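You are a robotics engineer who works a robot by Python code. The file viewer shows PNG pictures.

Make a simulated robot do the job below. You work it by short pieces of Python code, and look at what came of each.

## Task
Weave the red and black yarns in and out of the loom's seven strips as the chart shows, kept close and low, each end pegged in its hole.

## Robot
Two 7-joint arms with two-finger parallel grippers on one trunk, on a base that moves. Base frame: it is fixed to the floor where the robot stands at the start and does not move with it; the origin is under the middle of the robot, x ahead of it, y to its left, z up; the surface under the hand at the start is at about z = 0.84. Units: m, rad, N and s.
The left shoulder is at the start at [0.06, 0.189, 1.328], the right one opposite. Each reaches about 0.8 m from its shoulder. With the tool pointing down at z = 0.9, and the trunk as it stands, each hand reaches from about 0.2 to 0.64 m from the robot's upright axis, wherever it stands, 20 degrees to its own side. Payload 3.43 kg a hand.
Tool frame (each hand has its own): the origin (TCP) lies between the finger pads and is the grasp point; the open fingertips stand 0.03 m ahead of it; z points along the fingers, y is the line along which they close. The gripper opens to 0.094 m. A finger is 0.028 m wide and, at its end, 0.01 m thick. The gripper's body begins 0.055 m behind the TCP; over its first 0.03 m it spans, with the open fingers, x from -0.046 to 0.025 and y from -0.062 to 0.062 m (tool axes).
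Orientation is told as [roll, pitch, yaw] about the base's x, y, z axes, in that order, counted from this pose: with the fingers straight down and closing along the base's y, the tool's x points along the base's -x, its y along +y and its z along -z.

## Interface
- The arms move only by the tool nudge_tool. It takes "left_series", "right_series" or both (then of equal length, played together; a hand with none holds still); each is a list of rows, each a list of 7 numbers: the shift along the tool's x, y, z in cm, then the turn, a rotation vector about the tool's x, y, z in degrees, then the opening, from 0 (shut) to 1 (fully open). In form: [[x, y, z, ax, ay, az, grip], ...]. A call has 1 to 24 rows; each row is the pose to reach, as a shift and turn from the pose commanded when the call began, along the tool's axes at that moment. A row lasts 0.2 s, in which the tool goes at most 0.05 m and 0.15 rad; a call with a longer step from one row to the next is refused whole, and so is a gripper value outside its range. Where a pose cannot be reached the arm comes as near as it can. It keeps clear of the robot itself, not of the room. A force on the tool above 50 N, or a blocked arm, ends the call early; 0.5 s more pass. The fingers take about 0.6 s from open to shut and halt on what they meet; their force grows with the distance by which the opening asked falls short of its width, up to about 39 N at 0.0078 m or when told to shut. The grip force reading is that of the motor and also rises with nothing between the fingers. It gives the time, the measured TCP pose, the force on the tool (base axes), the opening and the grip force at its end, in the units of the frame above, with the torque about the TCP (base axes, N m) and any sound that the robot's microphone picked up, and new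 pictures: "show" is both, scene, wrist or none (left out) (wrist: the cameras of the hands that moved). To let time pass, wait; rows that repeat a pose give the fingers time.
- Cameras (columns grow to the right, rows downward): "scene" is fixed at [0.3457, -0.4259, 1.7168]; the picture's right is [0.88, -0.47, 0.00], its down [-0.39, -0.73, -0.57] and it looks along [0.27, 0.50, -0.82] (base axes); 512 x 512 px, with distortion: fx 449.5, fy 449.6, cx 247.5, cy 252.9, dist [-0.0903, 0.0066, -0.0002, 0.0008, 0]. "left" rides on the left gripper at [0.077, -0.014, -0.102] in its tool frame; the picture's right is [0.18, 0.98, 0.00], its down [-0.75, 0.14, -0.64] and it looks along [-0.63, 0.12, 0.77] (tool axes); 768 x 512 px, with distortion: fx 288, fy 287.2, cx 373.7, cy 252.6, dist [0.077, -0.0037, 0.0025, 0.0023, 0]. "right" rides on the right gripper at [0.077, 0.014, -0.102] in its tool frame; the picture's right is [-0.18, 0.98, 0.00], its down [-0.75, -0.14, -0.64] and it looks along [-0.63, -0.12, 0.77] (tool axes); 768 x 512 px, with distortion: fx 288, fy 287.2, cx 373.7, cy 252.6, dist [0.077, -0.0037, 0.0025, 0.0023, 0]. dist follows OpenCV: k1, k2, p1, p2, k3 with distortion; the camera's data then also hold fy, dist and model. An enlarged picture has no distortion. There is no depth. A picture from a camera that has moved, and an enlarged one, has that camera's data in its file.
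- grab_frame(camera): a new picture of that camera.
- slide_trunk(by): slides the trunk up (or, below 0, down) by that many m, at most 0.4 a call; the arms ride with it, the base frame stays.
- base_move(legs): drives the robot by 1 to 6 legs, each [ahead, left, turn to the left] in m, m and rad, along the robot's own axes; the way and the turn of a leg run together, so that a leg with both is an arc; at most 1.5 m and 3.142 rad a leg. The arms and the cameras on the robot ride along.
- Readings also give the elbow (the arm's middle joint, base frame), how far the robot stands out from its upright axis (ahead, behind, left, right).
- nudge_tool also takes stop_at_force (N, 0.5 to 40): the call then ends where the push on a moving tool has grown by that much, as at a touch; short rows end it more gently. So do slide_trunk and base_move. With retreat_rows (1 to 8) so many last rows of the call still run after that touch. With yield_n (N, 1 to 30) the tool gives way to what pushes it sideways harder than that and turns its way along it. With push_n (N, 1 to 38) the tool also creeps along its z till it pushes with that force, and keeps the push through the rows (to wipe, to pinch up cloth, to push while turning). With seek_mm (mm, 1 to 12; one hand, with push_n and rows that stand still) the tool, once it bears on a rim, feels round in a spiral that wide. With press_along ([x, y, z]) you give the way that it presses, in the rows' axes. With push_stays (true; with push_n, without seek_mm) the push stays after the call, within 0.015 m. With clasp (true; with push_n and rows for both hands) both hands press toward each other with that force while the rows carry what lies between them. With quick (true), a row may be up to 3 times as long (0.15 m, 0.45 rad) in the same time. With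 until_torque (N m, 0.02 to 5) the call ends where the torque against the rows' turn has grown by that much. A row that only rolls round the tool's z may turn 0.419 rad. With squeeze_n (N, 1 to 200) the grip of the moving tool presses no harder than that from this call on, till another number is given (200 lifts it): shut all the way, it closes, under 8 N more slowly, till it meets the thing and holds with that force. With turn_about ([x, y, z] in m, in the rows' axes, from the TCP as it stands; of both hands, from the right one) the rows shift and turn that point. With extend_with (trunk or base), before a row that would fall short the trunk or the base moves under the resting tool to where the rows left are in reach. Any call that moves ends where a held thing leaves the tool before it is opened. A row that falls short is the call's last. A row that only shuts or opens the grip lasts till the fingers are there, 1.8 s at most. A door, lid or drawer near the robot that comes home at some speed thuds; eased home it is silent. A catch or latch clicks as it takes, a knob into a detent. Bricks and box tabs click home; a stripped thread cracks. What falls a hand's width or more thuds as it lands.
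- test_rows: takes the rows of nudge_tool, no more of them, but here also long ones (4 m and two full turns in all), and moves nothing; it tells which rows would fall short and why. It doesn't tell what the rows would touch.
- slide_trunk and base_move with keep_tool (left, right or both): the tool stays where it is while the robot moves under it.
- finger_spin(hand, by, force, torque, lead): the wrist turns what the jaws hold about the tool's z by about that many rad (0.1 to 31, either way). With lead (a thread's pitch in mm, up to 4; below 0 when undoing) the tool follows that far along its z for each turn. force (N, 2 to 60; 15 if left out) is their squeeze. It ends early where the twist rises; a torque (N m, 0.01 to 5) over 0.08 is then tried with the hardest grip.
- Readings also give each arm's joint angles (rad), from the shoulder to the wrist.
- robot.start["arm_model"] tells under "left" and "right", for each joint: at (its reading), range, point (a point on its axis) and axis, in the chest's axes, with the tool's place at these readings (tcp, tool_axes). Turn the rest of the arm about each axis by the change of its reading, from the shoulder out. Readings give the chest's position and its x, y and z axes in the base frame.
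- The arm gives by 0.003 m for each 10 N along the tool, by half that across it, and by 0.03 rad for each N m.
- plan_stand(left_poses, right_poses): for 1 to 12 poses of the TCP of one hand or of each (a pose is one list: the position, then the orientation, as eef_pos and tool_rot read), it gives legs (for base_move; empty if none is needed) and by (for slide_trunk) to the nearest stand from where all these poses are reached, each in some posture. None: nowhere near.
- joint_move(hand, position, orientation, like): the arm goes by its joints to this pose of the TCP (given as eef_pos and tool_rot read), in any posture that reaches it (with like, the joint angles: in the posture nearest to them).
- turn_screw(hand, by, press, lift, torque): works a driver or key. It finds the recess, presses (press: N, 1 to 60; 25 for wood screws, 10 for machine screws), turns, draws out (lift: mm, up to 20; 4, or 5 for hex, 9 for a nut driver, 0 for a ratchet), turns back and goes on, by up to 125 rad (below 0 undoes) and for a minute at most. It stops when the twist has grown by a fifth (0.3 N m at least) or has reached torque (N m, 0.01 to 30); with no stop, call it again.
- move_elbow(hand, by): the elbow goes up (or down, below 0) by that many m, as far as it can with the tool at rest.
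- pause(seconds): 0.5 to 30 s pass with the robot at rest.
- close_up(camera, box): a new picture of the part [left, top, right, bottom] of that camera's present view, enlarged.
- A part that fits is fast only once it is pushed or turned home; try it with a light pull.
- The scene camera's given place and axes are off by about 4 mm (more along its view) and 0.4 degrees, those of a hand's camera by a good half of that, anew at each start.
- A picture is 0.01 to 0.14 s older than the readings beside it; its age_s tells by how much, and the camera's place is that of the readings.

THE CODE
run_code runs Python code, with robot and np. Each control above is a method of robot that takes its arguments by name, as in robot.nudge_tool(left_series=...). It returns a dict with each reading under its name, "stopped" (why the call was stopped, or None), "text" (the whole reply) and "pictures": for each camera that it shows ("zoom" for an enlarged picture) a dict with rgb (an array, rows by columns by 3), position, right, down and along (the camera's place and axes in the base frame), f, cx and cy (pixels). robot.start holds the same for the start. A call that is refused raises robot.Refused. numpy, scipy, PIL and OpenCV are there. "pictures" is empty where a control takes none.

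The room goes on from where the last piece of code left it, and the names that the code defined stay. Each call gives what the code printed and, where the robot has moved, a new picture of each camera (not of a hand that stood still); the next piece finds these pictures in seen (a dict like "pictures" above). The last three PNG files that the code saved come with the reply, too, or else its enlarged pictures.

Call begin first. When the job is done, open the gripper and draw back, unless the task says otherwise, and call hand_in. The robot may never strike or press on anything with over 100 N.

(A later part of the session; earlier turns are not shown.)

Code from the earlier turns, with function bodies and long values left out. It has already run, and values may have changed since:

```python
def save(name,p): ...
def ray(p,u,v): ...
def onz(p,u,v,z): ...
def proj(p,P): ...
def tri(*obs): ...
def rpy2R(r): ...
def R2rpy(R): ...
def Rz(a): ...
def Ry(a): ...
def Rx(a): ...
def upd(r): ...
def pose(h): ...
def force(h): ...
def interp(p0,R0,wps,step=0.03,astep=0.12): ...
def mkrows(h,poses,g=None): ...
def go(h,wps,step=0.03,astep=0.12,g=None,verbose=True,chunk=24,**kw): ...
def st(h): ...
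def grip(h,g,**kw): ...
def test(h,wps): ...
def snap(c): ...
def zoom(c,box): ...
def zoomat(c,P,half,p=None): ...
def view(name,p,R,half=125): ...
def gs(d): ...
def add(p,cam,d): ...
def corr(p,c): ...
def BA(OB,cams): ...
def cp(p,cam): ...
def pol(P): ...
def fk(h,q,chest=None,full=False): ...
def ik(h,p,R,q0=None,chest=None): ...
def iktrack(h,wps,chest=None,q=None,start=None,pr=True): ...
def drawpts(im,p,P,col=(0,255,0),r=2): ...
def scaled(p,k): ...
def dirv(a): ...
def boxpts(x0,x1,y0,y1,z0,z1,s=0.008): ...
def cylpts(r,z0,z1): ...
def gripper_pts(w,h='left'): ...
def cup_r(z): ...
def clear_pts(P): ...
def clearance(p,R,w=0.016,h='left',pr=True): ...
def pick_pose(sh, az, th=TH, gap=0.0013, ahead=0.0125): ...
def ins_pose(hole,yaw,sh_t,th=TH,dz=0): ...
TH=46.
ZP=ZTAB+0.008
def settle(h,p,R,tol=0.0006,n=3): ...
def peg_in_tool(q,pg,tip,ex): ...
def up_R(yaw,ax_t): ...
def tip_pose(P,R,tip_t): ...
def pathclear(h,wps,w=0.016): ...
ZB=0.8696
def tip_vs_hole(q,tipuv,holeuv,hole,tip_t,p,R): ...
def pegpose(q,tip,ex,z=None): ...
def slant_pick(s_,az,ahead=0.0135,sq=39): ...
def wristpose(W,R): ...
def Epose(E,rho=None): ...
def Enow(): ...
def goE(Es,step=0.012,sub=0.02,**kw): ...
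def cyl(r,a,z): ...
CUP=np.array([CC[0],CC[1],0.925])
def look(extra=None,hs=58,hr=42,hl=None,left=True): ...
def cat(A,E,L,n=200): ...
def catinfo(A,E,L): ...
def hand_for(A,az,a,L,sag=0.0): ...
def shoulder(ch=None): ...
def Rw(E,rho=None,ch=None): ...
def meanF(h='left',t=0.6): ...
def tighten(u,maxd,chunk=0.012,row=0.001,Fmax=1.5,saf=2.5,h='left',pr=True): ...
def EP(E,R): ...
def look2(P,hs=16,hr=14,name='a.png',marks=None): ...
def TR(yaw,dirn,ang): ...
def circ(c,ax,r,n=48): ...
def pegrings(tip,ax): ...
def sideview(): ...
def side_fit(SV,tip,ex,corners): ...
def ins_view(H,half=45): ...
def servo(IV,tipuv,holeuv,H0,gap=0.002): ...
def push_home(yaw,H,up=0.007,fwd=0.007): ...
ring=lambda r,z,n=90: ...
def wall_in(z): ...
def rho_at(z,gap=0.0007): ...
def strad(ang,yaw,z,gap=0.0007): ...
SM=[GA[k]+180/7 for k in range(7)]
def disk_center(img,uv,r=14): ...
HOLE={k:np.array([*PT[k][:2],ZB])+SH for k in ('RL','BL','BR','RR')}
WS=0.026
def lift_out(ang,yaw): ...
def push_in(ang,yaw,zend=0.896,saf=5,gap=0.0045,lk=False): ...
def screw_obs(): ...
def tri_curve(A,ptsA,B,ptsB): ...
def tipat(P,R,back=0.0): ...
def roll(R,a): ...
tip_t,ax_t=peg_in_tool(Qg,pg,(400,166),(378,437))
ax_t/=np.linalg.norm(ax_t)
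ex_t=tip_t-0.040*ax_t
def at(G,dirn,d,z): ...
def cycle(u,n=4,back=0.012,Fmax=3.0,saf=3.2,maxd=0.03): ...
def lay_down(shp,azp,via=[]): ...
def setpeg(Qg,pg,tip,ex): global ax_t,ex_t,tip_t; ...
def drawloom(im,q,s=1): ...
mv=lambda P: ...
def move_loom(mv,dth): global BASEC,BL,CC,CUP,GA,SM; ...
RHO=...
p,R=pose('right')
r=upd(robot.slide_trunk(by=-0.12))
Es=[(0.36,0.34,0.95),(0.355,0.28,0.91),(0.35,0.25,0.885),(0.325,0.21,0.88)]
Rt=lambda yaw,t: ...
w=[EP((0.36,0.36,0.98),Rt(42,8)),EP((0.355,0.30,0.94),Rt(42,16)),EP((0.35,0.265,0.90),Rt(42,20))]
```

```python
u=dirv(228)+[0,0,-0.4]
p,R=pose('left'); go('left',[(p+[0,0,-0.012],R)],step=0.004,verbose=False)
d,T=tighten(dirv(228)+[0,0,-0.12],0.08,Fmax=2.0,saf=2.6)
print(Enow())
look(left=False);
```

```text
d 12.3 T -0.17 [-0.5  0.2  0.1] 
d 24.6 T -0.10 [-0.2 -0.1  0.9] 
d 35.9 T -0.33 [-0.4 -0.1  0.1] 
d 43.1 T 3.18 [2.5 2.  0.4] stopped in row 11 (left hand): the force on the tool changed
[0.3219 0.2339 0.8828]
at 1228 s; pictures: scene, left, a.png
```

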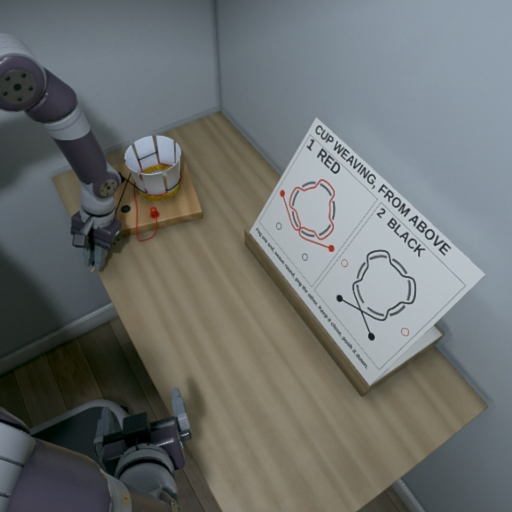

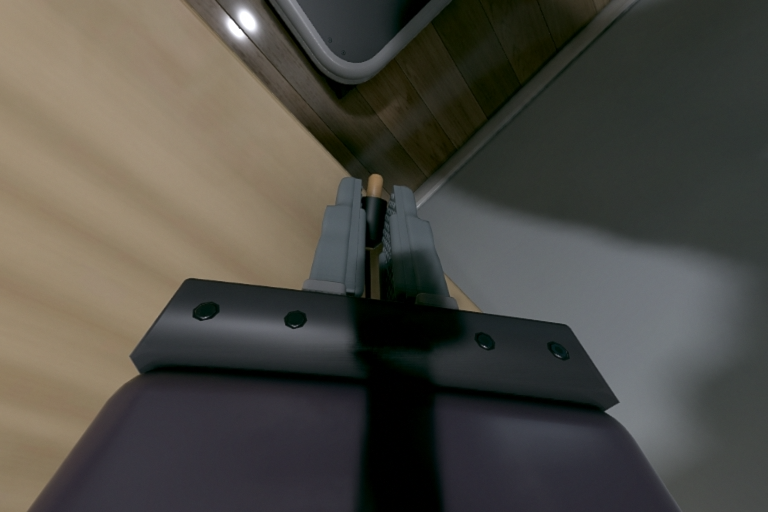

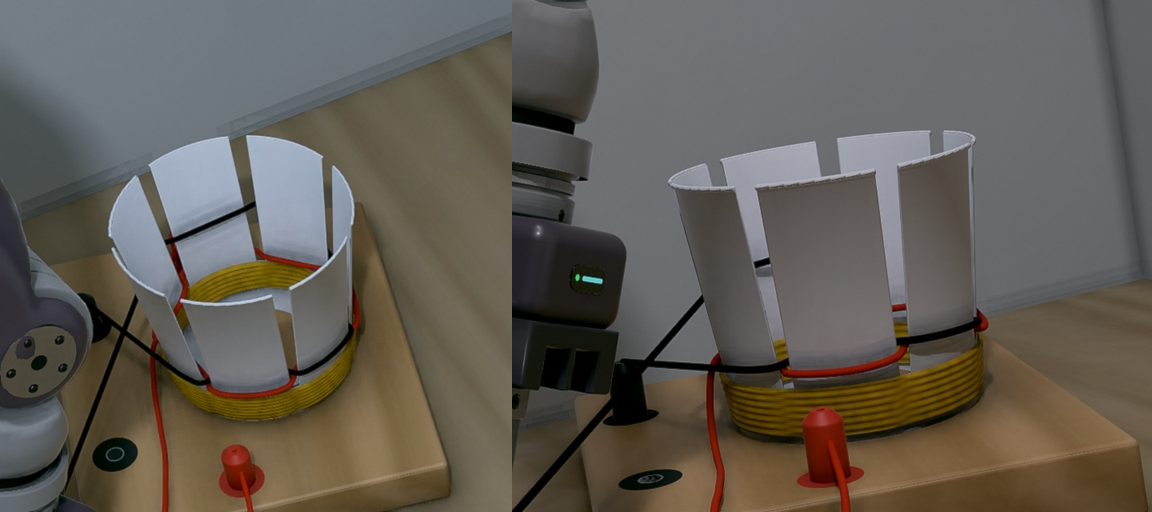

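```python
for azp in (-50,-35):
    shp=np.r_[np.array([0.365,0.235])+0.026*dirv(azp)[:2],ZP]
    pp,Rp=pick_pose(shp,azp,TH,gap=0.0,ahead=0.0135)
    via=[EP((0.335,0.25,0.90),Rt(50,20)),EP((0.35,0.245,0.905),TR(95,250,22)),EP((0.36,0.24,0.90),TR(125,295,32))]
    iktrack('left',via+[(pp+[0,0,0.04],Rp),(pp,Rp)]); pathclear('left',via+[(pp+[0,0,0.04],Rp),(pp,Rp)],0.034); print(pp+Rp@ex_t)
```

```text
[0.33  0.239 0.92 ] q [0.19 0.97 0.44 1.51 0.05 0.56 0.64] err 0.0000 0.000 wrist [0.398 0.257 1.113]
[0.354 0.235 0.926] q [0.33 0.94 0.49 1.51 0.62 0.54 0.75] err 0.0000 0.000 wrist [0.38  0.307 1.116]
[0.365 0.236 0.923] q [0.46 0.79 0.83 1.42 1.38 0.57 0.37] err 0.0000 0.000 wrist [0.319 0.335 1.096]
[0.365 0.235 0.911] q [0.57 0.82 1.02 1.29 1.69 0.8  0.01] err 0.0000 0.000 wrist [0.271 0.347 1.053]
[0.365 0.235 0.871] q [ 0.57  0.99  0.99  1.17  1.71  0.8  -0.01] err 0.0000 0.000 wrist [0.271 0.347 1.013]
{'cup': 73, 'wall': 187, 'back': 364, 'base': 25, 'table': 0}
[0.3654 0.2345 0.8471]
[0.33  0.239 0.92 ] q [0.19 0.97 0.44 1.51 0.05 0.56 0.64] err 0.0000 0.000 wrist [0.398 0.257 1.113]
[0.354 0.235 0.926] q [0.33 0.94 0.49 1.51 0.62 0.54 0.75] err 0.0000 0.000 wrist [0.38  0.307 1.116]
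[0.365 0.236 0.923] q [0.46 0.79 0.83 1.42 1.38 0.57 0.37] err 0.0000 0.000 wrist [0.319 0.335 1.096]
[0.366 0.235 0.911] q [ 0.54  0.72  1.2   1.29  2.05  0.83 -0.07] err 0.0000 0.000 wrist [0.245 0.319 1.053]
[0.366 0.235 0.871] q [ 0.54  0.89  1.17  1.16  2.06  0.84 -0.09] err 0.0000 0.000 wrist [0.245 0.319 1.013]
{'cup': 73, 'wall': 204, 'back': 364, 'base': 30, 'table': 0}
[0.3655 0.2346 0.8471]
at 1228 s; pictures: none, as the robot has not moved
```

```python
azp=-50; shp=np.r_[np.array([0.365,0.232])+0.026*dirv(azp)[:2],ZP]
Q=lay_down(shp,azp,via); PRE=pose('left')
```

```text
left t 1235.7 p [0.3647 0.2315 0.8717] rpy [  0.1  46.1 129.9] F [0.0, -0.4, 0.2] w 0.0146 gf 28.0 q [0.564, 0.974, 0.99, 1.196, 1.724, 0.806, -0.024] el [0.2433, 0.3307, 1.2881]
left t 1236.2 p [0.3644 0.232  0.8716] rpy [  0.1  46.1 130. ] F [-0.2, 0.0, -0.2] w 0.0332 gf 0.1 q [0.565, 0.974, 0.988, 1.196, 1.721, 0.805, -0.023] el [0.2457, 0.3301, 1.2862]
left t 1237.7 p [0.3643 0.2325 0.9118] rpy [  0.1  46.  129.9] F [0.3, -0.3, -0.3] w 0.0332 gf 0.1 q [0.562, 0.813, 1.007, 1.323, 1.709, 0.803, 0.0] el [0.2376, 0.3262, 1.3253]
at 1238 s; pictures: scene, left, a.png
```

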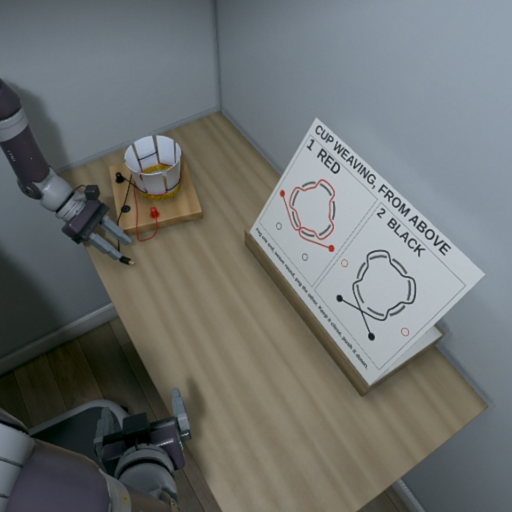

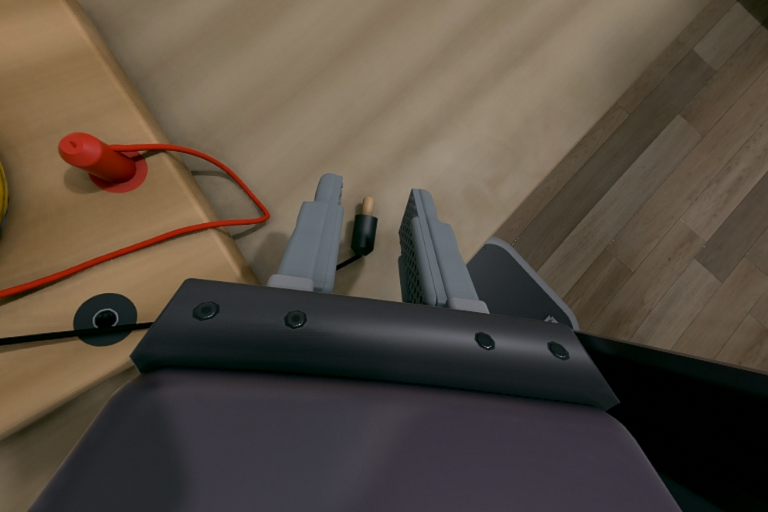

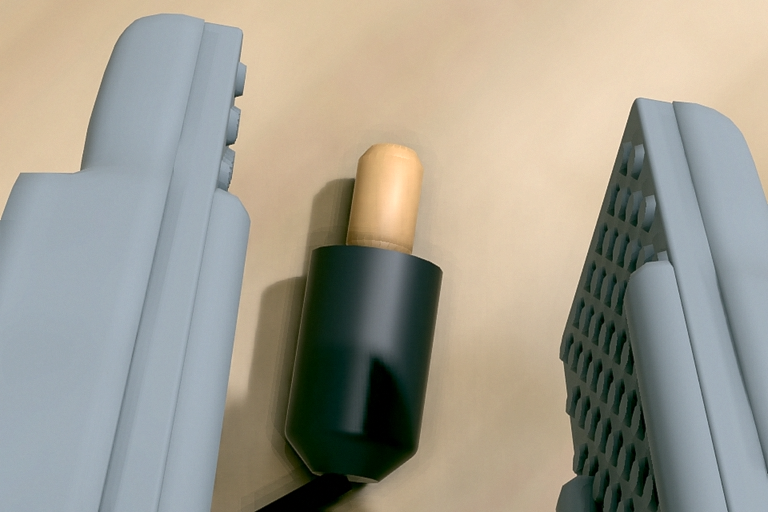

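```python
ang=SM[5]-360; yaw=ang-90; print(ang,yaw)
w=[(PRE[0]+[0,0,0.08],PRE[1]),(np.array([0.39,0.30,1.05]),TR(90,260,15)),(np.array([0.42,0.40,1.07]),TR(yaw,0,0))]
iktrack('left',w); pathclear('left',w,0.03)
r=go('left',w,step=0.025,g=WS/0.094)
r=upd(robot.base_move(legs=[[0.115,0,0]])); print(r['stopped'],r['robot x, y, heading'])
w=[strad(ang,yaw,1.03,0.0045),strad(ang,yaw,0.997,0.0045)]
iktrack('left',w+[strad(ang,yaw,0.899,0.0045)]); pathclear('left',w,0.03)
r=go('left',w,step=0.02)
z=zoomat('left',CUP,120); q=cp(z,'left'); im=np.ascontiguousarray(z['rgb']); drawloom(im,q); save('b.png',im)
look(left=False);
```

```text
92.16003358523318 2.1600335852331796
[0.364 0.232 0.992] q [0.57 0.54 0.96 1.56 1.63 0.8  0.1 ] err 0.0000 0.000 wrist [0.27  0.346 1.134]
[0.39 0.3  1.05] q [0.41 0.6  0.49 1.52 0.34 0.71 0.88] err 0.0000 0.000 wrist [0.399 0.352 1.248]
[0.42 0.4  1.07] q [ 0.49  0.65  0.43  1.36  0.    0.7  -0.45] err 0.0000 0.000 wrist [0.42  0.4   1.275]
{'cup': 66, 'wall': 150, 'back': 346, 'base': 56, 'table': 55}
left t 1243.5 p [0.4196 0.3996 1.0705] rpy [0.2 0.  1.8] F [-0.1, 0.4, 0.0] w 0.0267 gf 0.1 q [0.487, 0.665, 0.382, 1.408, -0.003, 0.682, -0.447] el [0.244, 0.3058, 1.464]
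None [0.0708, -0.0026, -0.003]
[0.528 0.448 1.06 ] q [ 0.6   0.75  0.35  1.32  0.    0.71 -0.56] err 0.0000 0.000 wrist [0.528 0.448 1.265]
[0.528 0.448 1.027] q [ 0.6   0.81  0.37  1.29  0.    0.66 -0.56] err 0.0000 0.000 wrist [0.528 0.448 1.232]
[0.528 0.444 0.929] q [ 0.59  1.06  0.4   1.15  0.    0.53 -0.55] err 0.0000 0.000 wrist [0.528 0.444 1.134]
{'cup': 23, 'wall': 110, 'back': 234, 'base': 127, 'table': 157}
left t 1246.6 p [0.5262 0.4478 1.0269] rpy [-0.1 -0.1  2. ] F [-0.2, -0.1, 0.2] w 0.0267 gf 0.1 q [0.595, 0.806, 0.382, 1.302, 0.007, 0.651, -0.56] el [0.3665, 0.3419, 1.4257]
at 1247 s; pictures: scene, right, left, b.png, a.png
```

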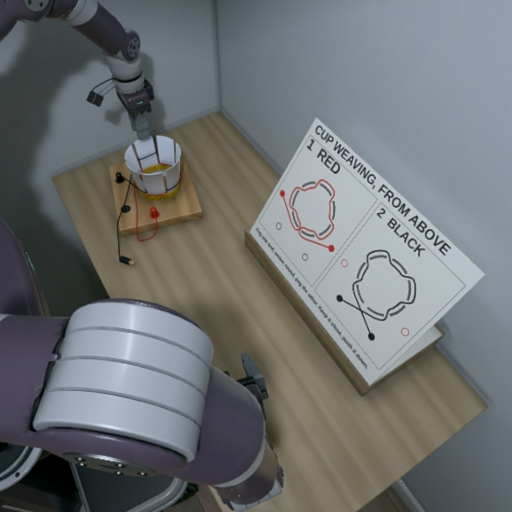

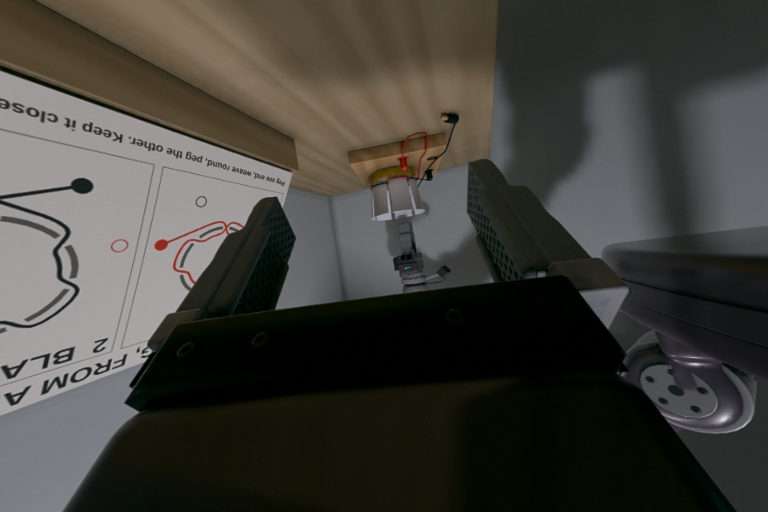

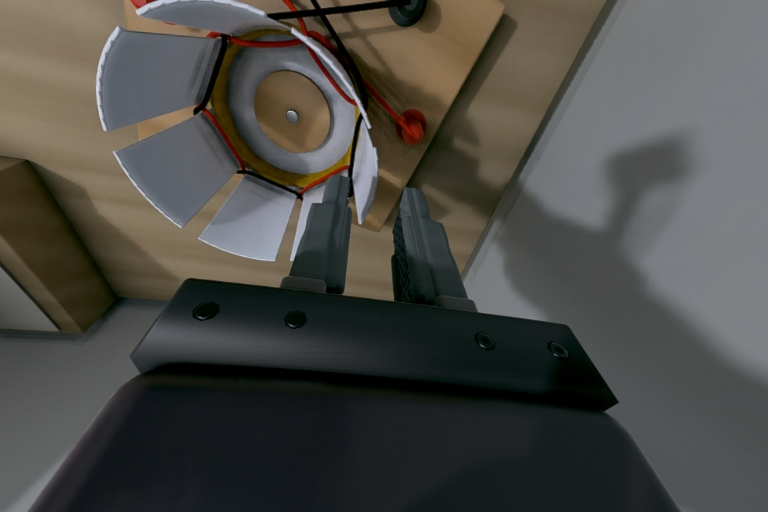

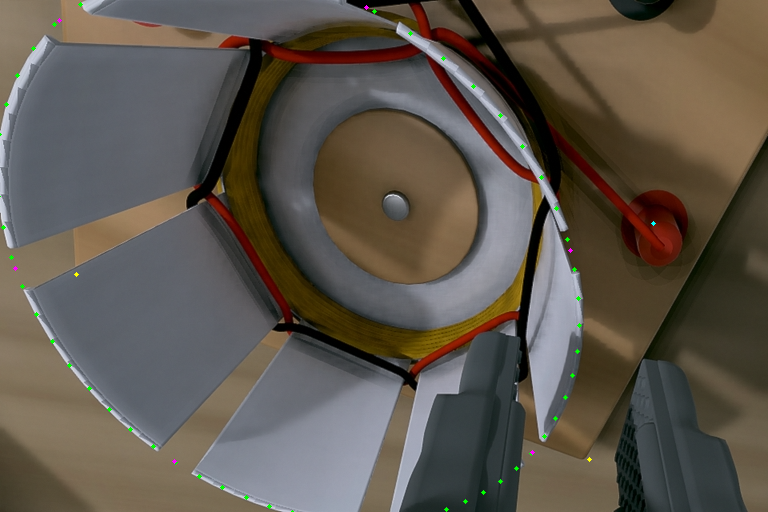

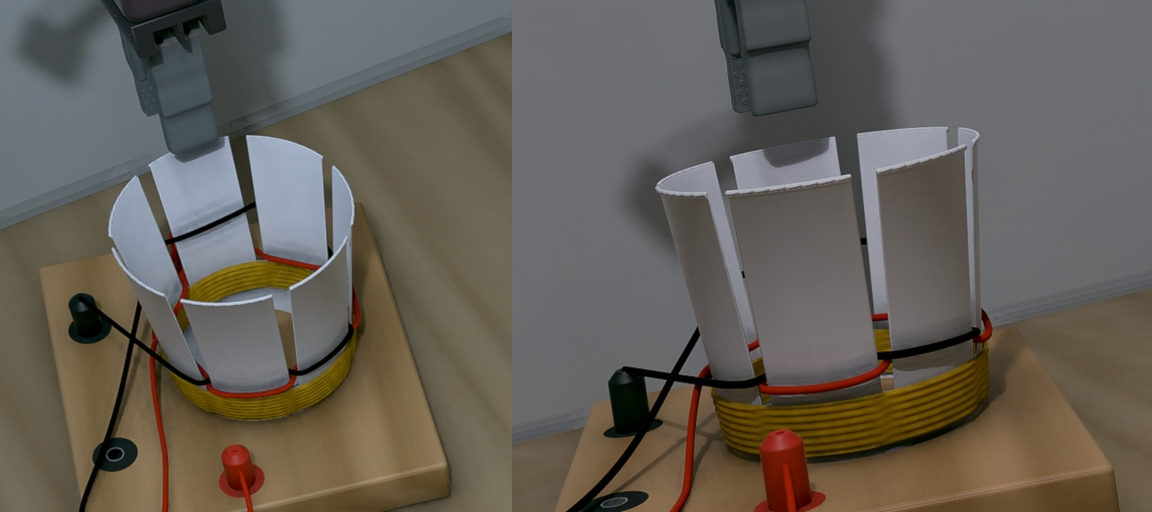

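```python
push_in(ang-1,yaw-1,zend=0.899,lk=True)
look(left=False);
```

```text
91 tip z 0.9001 rho 0.0489 F rad 0.3 z -1.2
at 1261 s; pictures: scene, b.png, a.png
```

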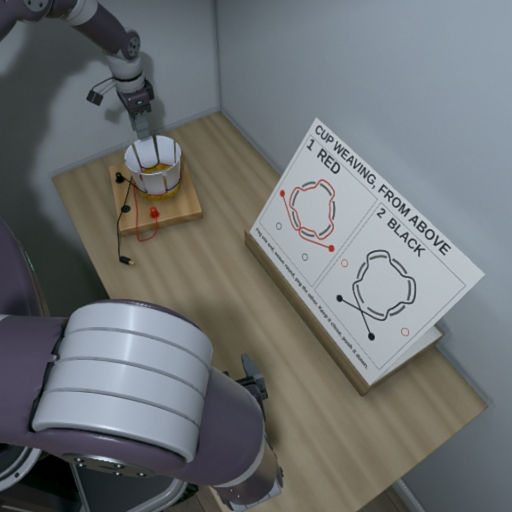

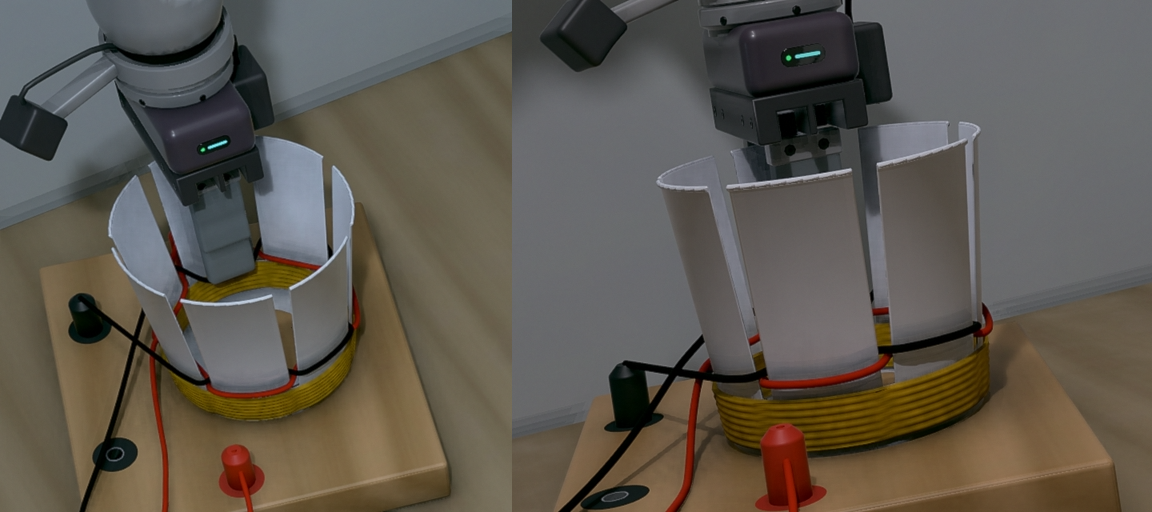

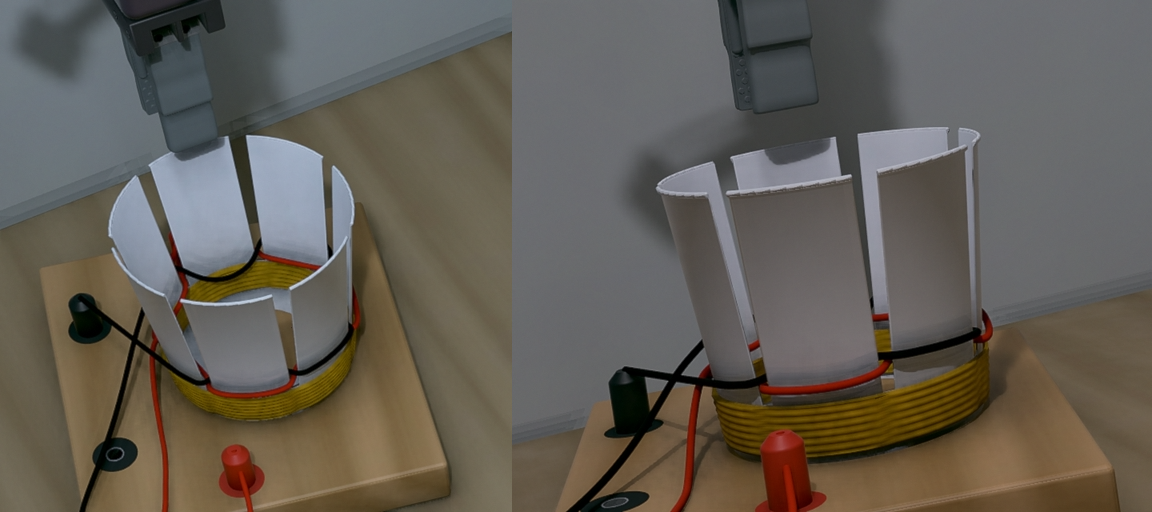

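```python
push_in(80,-10,zend=0.899)
push_in(104,14,zend=0.900)
z=zoomat('left',CUP,125); save('b.png',z['rgb'])
look(left=False);
```

```text
80 tip z 0.8978 rho 0.0500 F rad -0.5 z 0.5
104 tip z 0.9014 rho 0.0477 F rad 0.4 z -1.0
at 1288 s; pictures: scene, left, b.png, a.png
```

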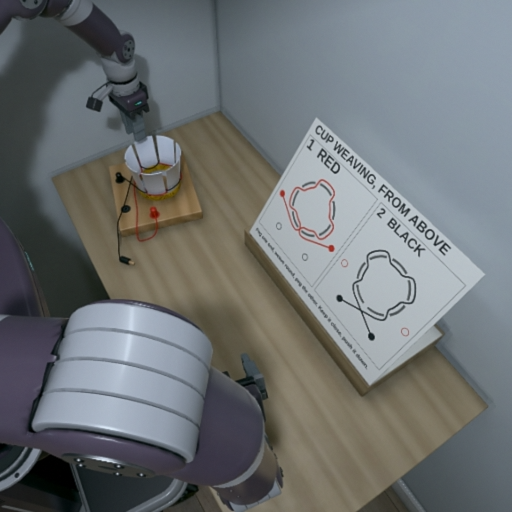

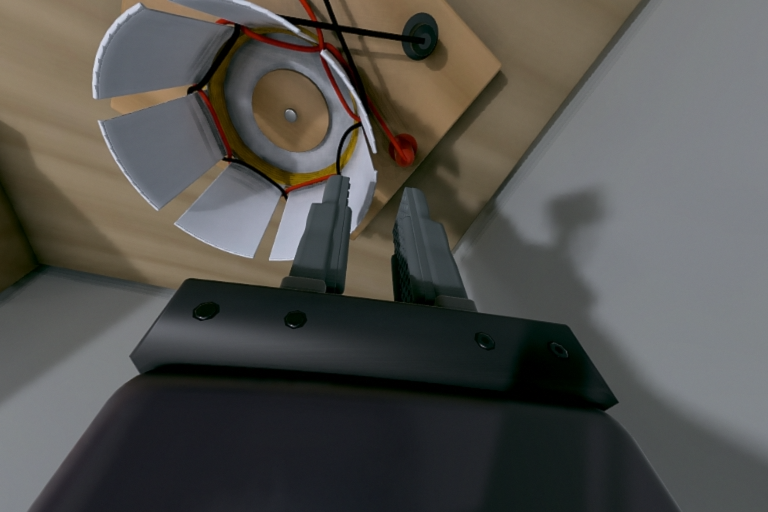

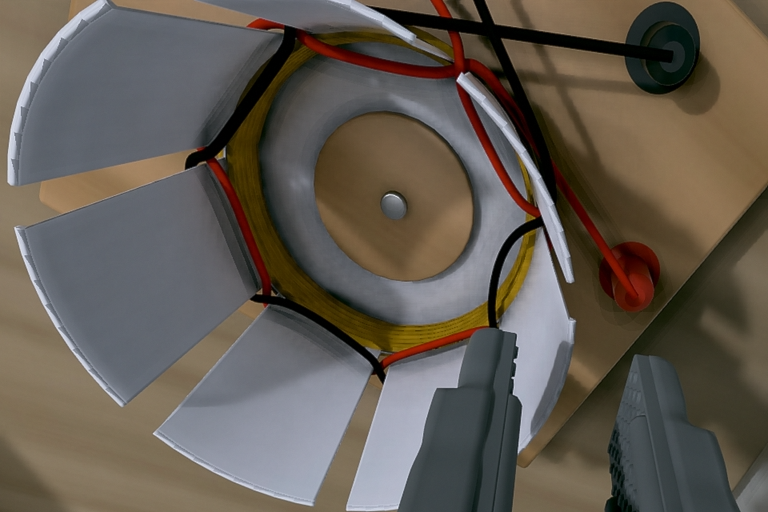

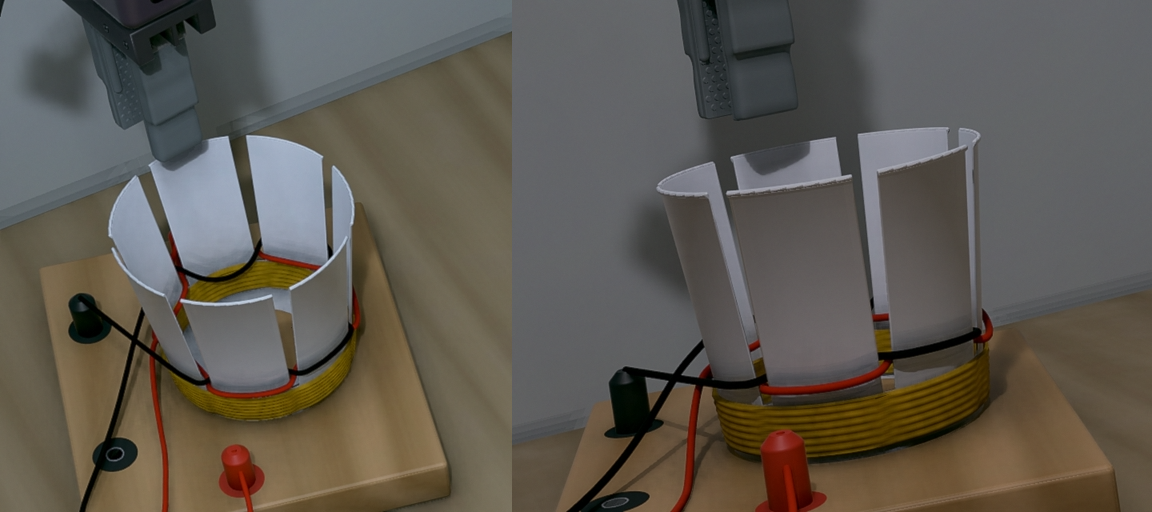

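```python
go('left',[strad(104,14,1.04,0.0045),(np.array([0.53,0.40,1.07]),TR(10,0,0))],step=0.025,g=0.36,verbose=False)
r=upd(robot.base_move(legs=[[-0.112,0,0]])); print(r['stopped'],r['robot x, y, heading'])
w=[(np.array([0.39,0.30,1.05]),TR(90,260,15)),(PRE[0]+[0,0,0.08],PRE[1]),PRE]
r=go('left',w,step=0.025)
z=zoomat('left',shp,45); save('a.png',np.clip(z['rgb']*1.2,0,255).astype(np.uint8)); Q=cp(z,'left')
```

```text
None [-0.0315, -0.0026, -0.003]
left t 1296.5 p [0.3634 0.2321 0.9122] rpy [  0.1  46.4 129.9] F [0.3, -0.5, 0.0] w 0.0336 gf 0.1 q [0.586, 0.787, 1.061, 1.302, 1.693, 0.813, -0.014] el [0.2391, 0.3293, 1.3277]
at 1296 s; pictures: scene, right, left, a.png
```

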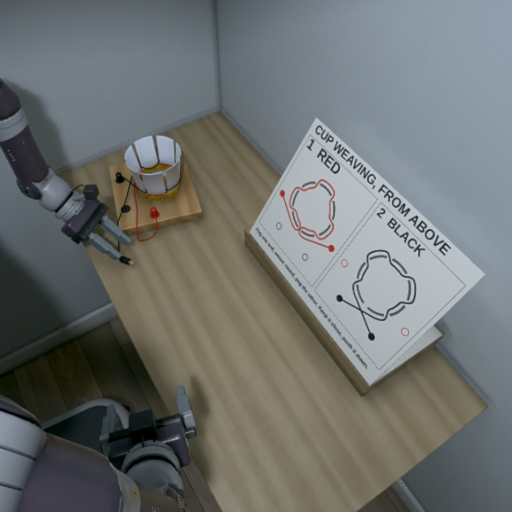

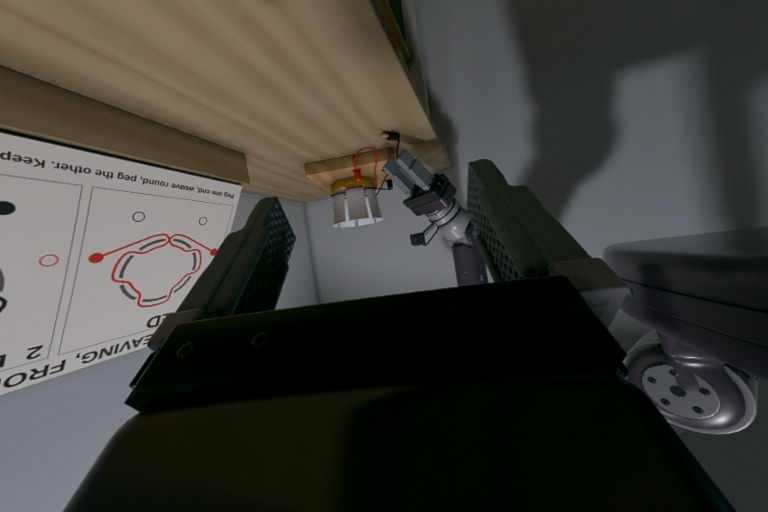

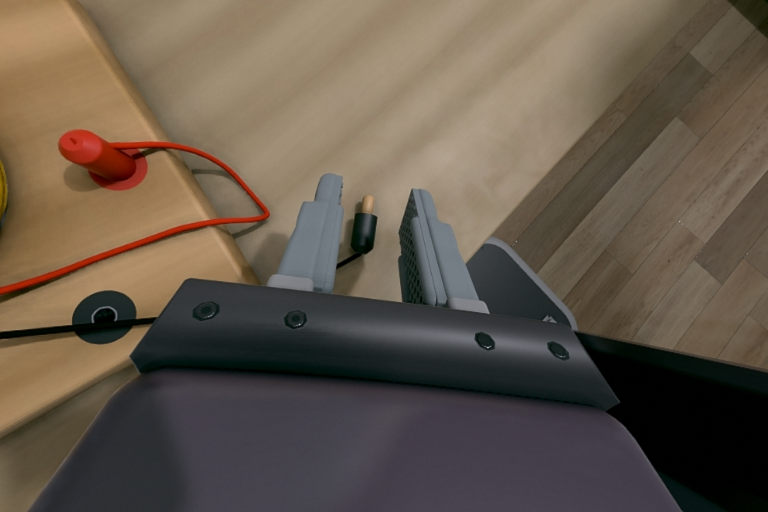

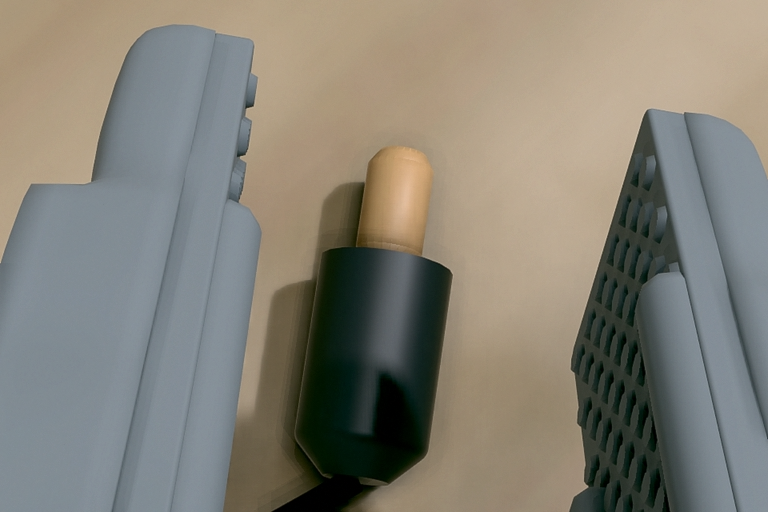

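```python
sh,az=pegpose(Q,(402,153),(353,479))
pg,g=slant_pick(sh,az,sq=32)
Qg=cp(g,'left'); save('a.png',np.clip(g['rgb']*1.3,0,255).astype(np.uint8))
```

```text
tip [0.3892 0.2011 0.8476] exit [0.3639 0.2322 0.8476] az -50.8 len 0.0401
left t 1298.4 p [0.3633 0.2317 0.8724] rpy [  0.6  45.9 129.6] F [0.0, 0.2, -0.3] w 0.0336 gf 0.0 q [0.579, 0.944, 1.038, 1.176, 1.696, 0.805, -0.019] el [0.2442, 0.3332, 1.2884]
off [-1.0099  0.052   1.8895]
left t 1299.0 p [0.3653 0.2327 0.8723] rpy [ -0.4  46.  129. ] F [0.5, -0.3, 0.2] w 0.0336 gf 0.1 q [0.576, 0.948, 1.044, 1.168, 1.71, 0.808, -0.035] el [0.2454, 0.3303, 1.2877]
left t 1300.2 p [0.3659 0.2322 0.8722] rpy [ -0.2  46.1 129.1] F [-0.1, -0.2, 0.3] w 0.0149 gf 27.5 q [0.574, 0.946, 1.042, 1.171, 1.707, 0.806, -0.03] el [0.2456, 0.3293, 1.2873]
at 1300 s; pictures: scene, left, a.png
```

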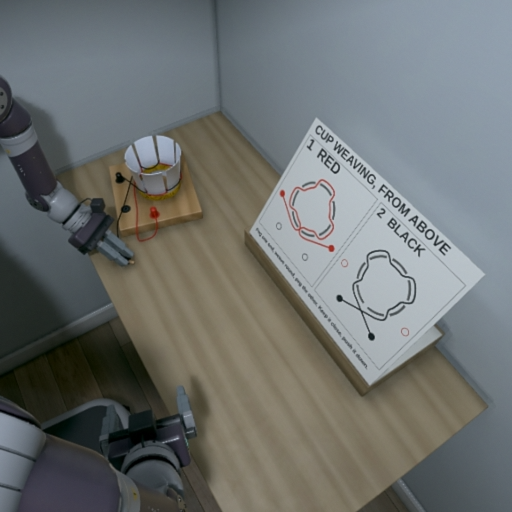

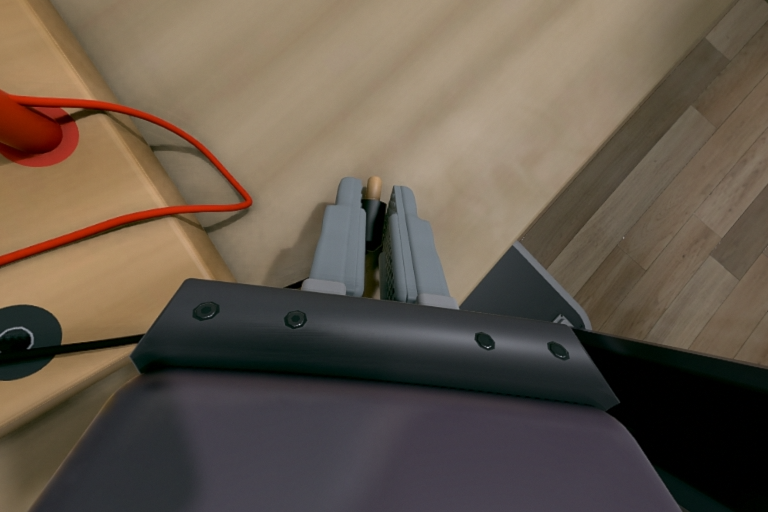

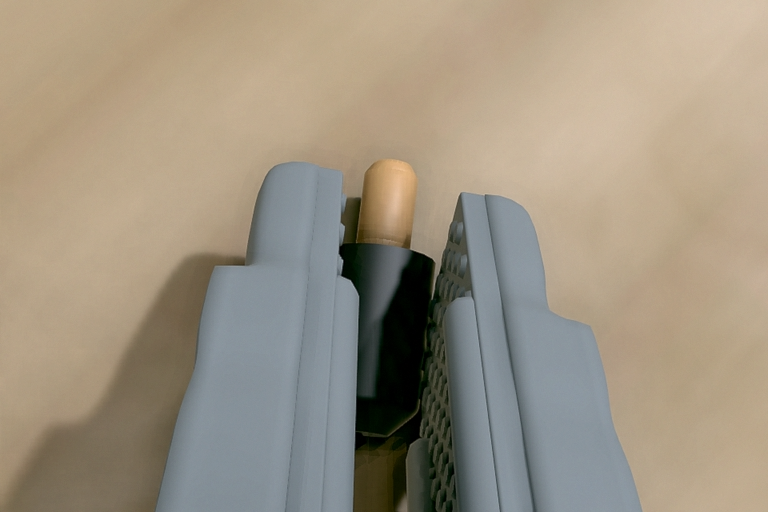

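```python
setpeg(Qg,pg,(391,164),(374,433))
p,R=pose('left')
w=[(p+[0,0,0.03],R),EP((0.36,0.245,0.895),TR(125,295,32)),EP((0.345,0.25,0.895),TR(95,250,22)),EP((0.33,0.25,0.888),Rt(50,20))]
go('left',w,step=0.008,astep=0.1)
d,T=tighten(dirv(226)+[0,0,-0.12],0.07,Fmax=2.0,saf=2.6)
print(Enow())
look(left=False);
```

```text
[0.0098 0.0014 0.0456] [ 0.6918 -0.0741  0.7183]
left t 1304.8 p [0.3239 0.2369 0.9092] rpy [11.9 16.  51.9] F [0.1, -0.8, -0.4] w 0.0148 gf 27.3 q [0.185, 0.953, 0.513, 1.513, 0.049, 0.504, 0.648] el [0.311, 0.2426, 1.3641]
d 11.5 T 0.69 [0.2 0.6 1. ] 
d 23.4 T -0.11 [-0.8  0.5  0.7] 
d 30.3 T 3.24 [1.8 2.6 1.2] stopped in row 11 (left hand): the force on the tool changed
[0.3082 0.2277 0.884 ]
at 1316 s; pictures: scene, left, a.png
```

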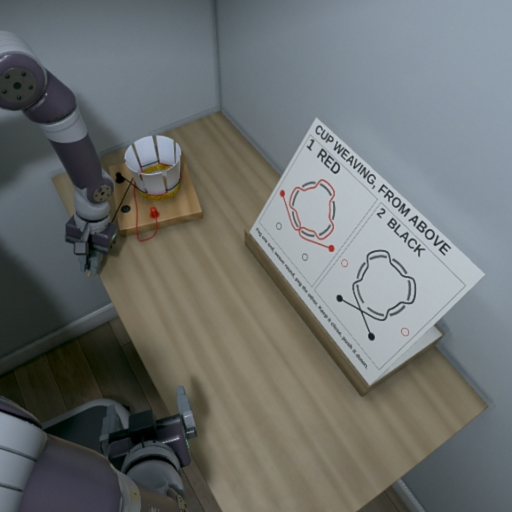

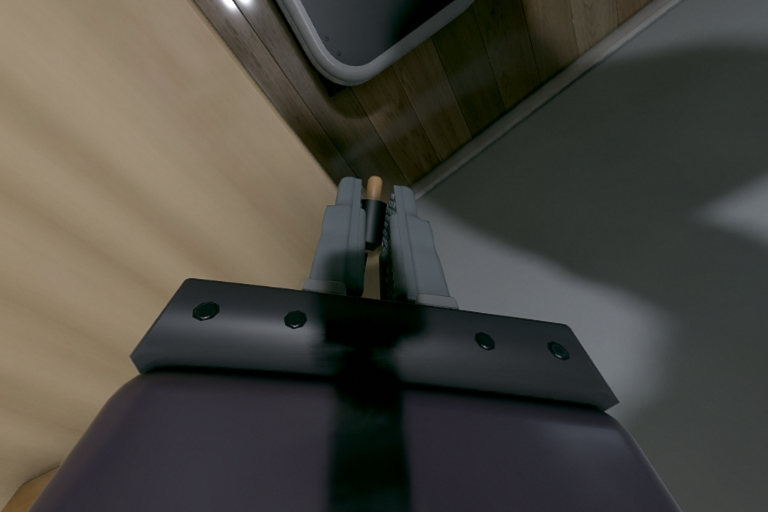

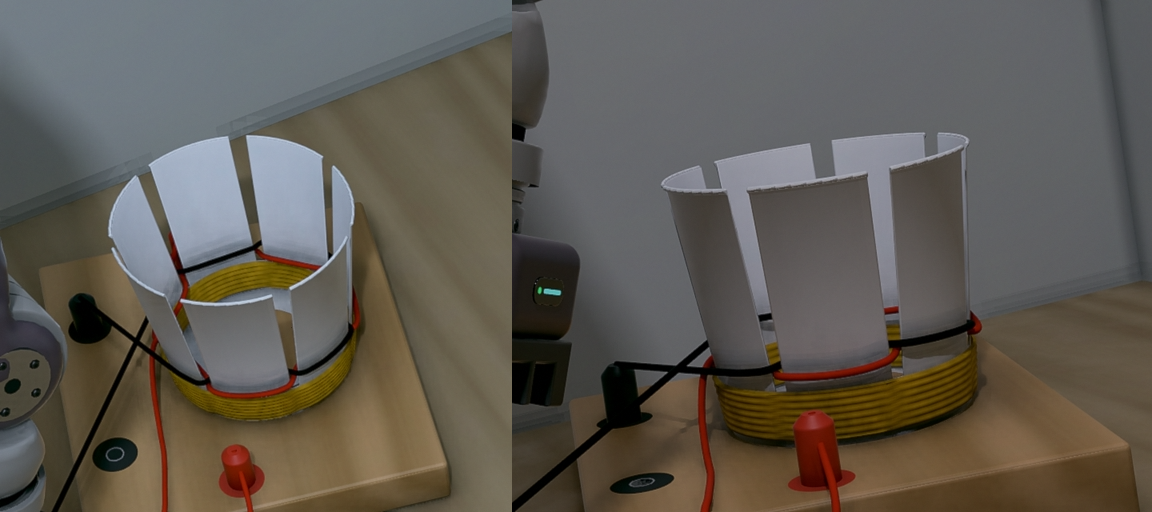

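```python
def inv(th,l0=0.257,z=0.897): return np.r_[(cyl(0.059,th-90,0)+dirv(th)*(l0-0.059*np.radians(th-226)))[:2],z]
w=[EP(inv(th),Rt(50,20)) for th in (226,232,238,244,250,255)]
iktrack('left',w[-1:]); pathclear('left',w)
go('left',w,step=0.004,stop_at_force=3); print(Enow(),meanF())
look(left=False);
```

```text
[0.409 0.166 0.918] q [-0.    1.12  0.35  1.24  0.13  0.77  0.77] err 0.0000 0.000 wrist [0.477 0.184 1.11 ]
{'cup': 110, 'wall': 307, 'back': 285, 'base': 94, 'table': 36}
left t 1324.8 p [0.4078 0.167  0.9167] rpy [11.6 16.5 51.8] F [0.3, 0.0, -0.4] w 0.0148 gf 27.6 q [0.0, 1.107, 0.356, 1.251, 0.14, 0.766, 0.763] el [0.3325, 0.1864, 1.3415]
[0.4129 0.1789 0.8958] [-0.6 -0.2  0.1]
at 1326 s; pictures: scene, left, a.png
```

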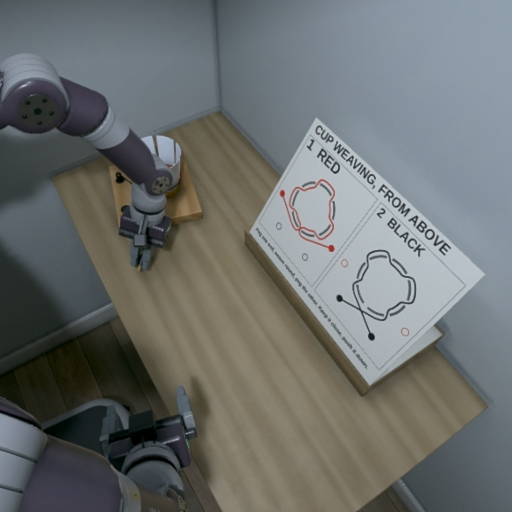

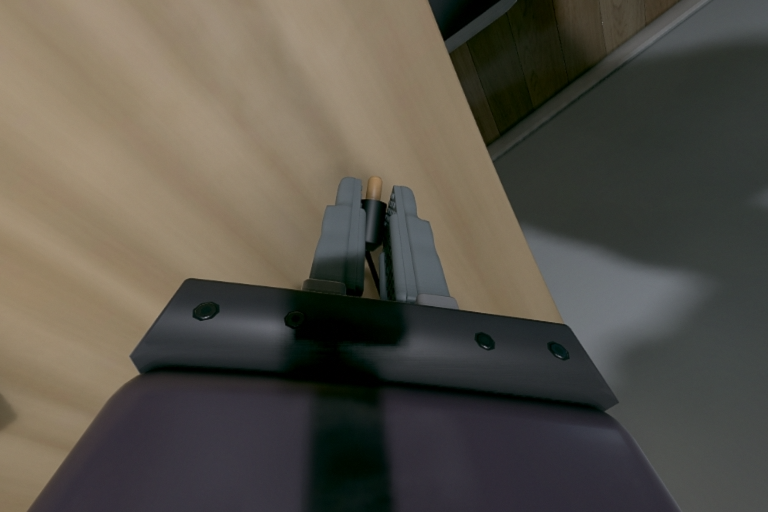

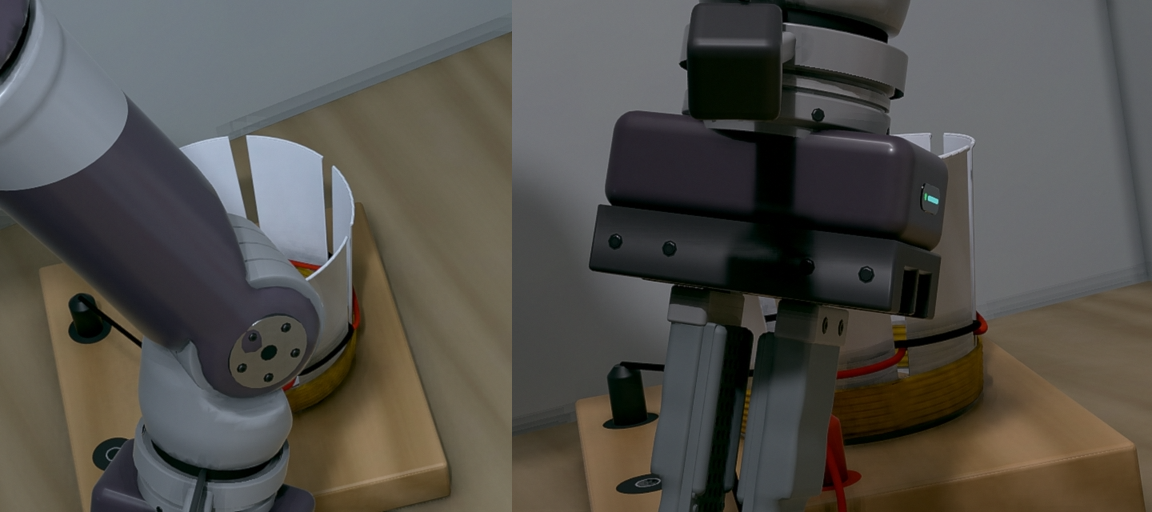

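```python
BR=HOLE['BR']; YI=-25; Ri=up_R(YI,ax_t)
w=[EP((0.40,0.20,0.89),TR(35,230,18)),EP((0.385,0.25,0.90),TR(10,290,25)),EP((0.39,0.30,0.925),TR(-15,325,38)),tip_pose([BR[0]-0.003,BR[1]-0.003,ZB+0.014],Ri,tip_t)]
iktrack('left',w+[tip_pose([BR[0],BR[1],ZB-0.012],Ri,tip_t)]); pathclear('left',w)
for p,R in w: print((p+R@tip_t).round(3))
```

```text
[0.389 0.194 0.911] q [0.14 0.99 0.51 1.34 0.4  0.57 0.11] err 0.0000 0.000 wrist [0.43  0.243 1.106]
[0.365 0.253 0.914] q [ 0.45  0.63  1.14  1.13  1.02  0.52 -1.24] err 0.0000 0.000 wrist [0.335 0.335 1.1  ]
[0.367 0.309 0.928] q [ 0.7   0.4   1.64  0.79  1.42  0.65 -2.26] err 0.0000 0.000 wrist [0.264 0.381 1.089]
[0.401 0.356 0.923] q [ 0.76  0.57  1.61  0.55  1.49  0.7  -2.53] err 0.0000 0.000 wrist [0.272 0.416 1.071]
[0.404 0.359 0.897] q [ 0.76  0.72  1.55  0.47  1.51  0.7  -2.55] err 0.0000 0.000 wrist [0.275 0.419 1.045]
{'cup': 37, 'wall': 124, 'back': 300, 'base': 22, 'table': 37}
[0.372 0.178 0.871]
[0.362 0.233 0.872]
[0.382 0.294 0.886]
[0.423 0.345 0.884]
at 1326 s; pictures: none, as the robot has not moved
```

```python
go('left',w,step=0.004,astep=0.05)
IV=ins_view(BR)
look('b.png',left=False,hs=65,hr=50);
```

```text
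left t 1338.6 p [0.4009 0.3539 0.9233] rpy [ -0.2 -43.9 -25.2] F [0.3, -0.7, 0.3] w 0.0148 gf 27.2 q [0.752, 0.597, 1.511, 0.677, 1.559, 0.7, -2.615] el [0.1783, 0.3309, 1.3113]
tip [0.4231 0.3433 0.8836]
at 1339 s; pictures: scene, left, a.png, b.png
```

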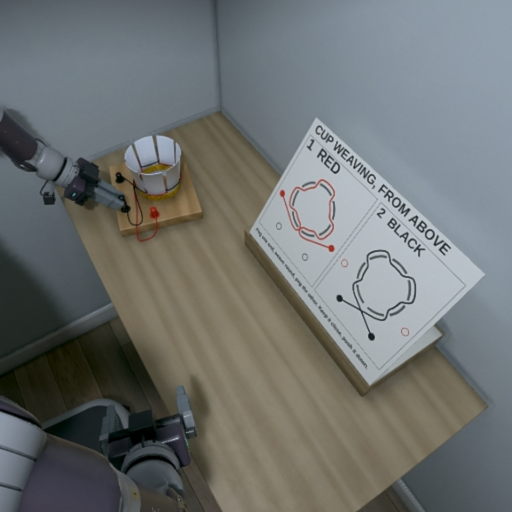

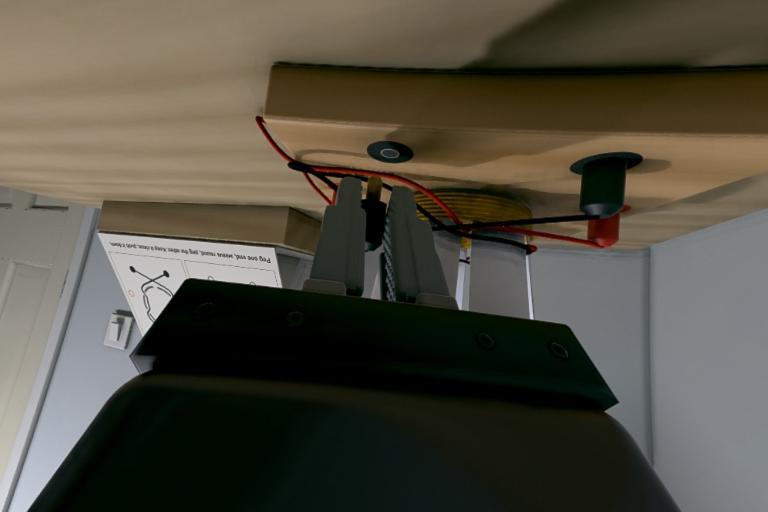

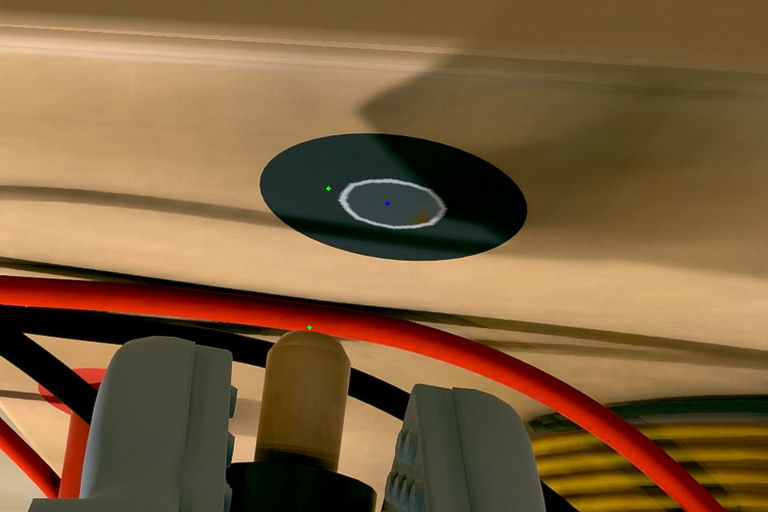

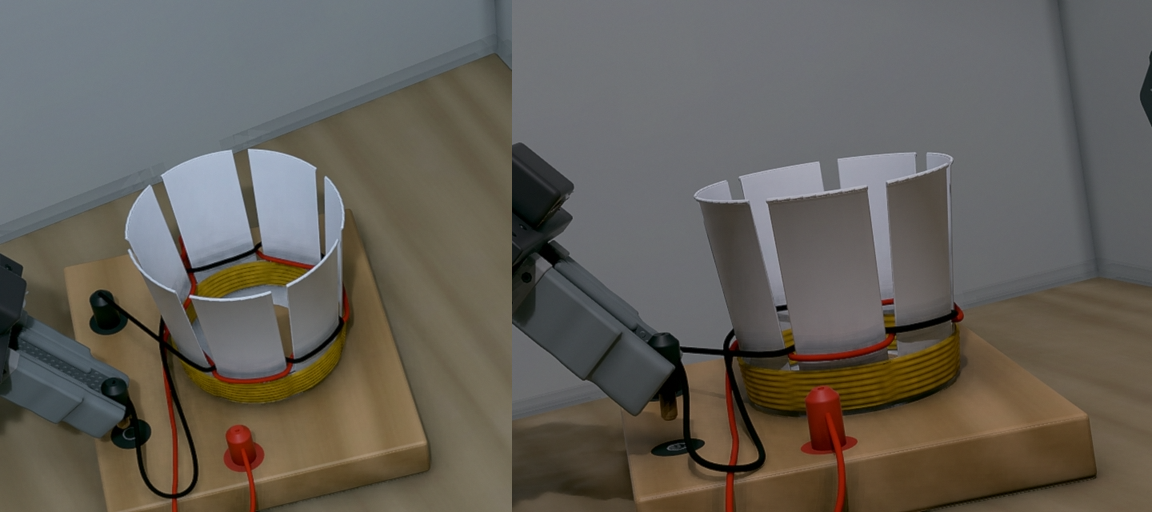

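```python
servo(IV,(308,333),(392,204),BR,gap=0.003)
IV=ins_view(BR)
```

```text
T [0.4232 0.3432 0.8841] H [0.4264 0.3488 0.8696] d [  3.1855   5.5798 -14.4852]
left t 1339.9 p [0.4043 0.3586 0.9112] rpy [ -0.2 -43.9 -25.2] F [0.2, 0.6, -0.9] w 0.0148 gf 27.6 q [0.757, 0.67, 1.48, 0.635, 1.553, 0.703, -2.615] el [0.1824, 0.3347, 1.3032]
tip [0.4265 0.348  0.8715]
at 1340 s; pictures: scene, left, a.png
```

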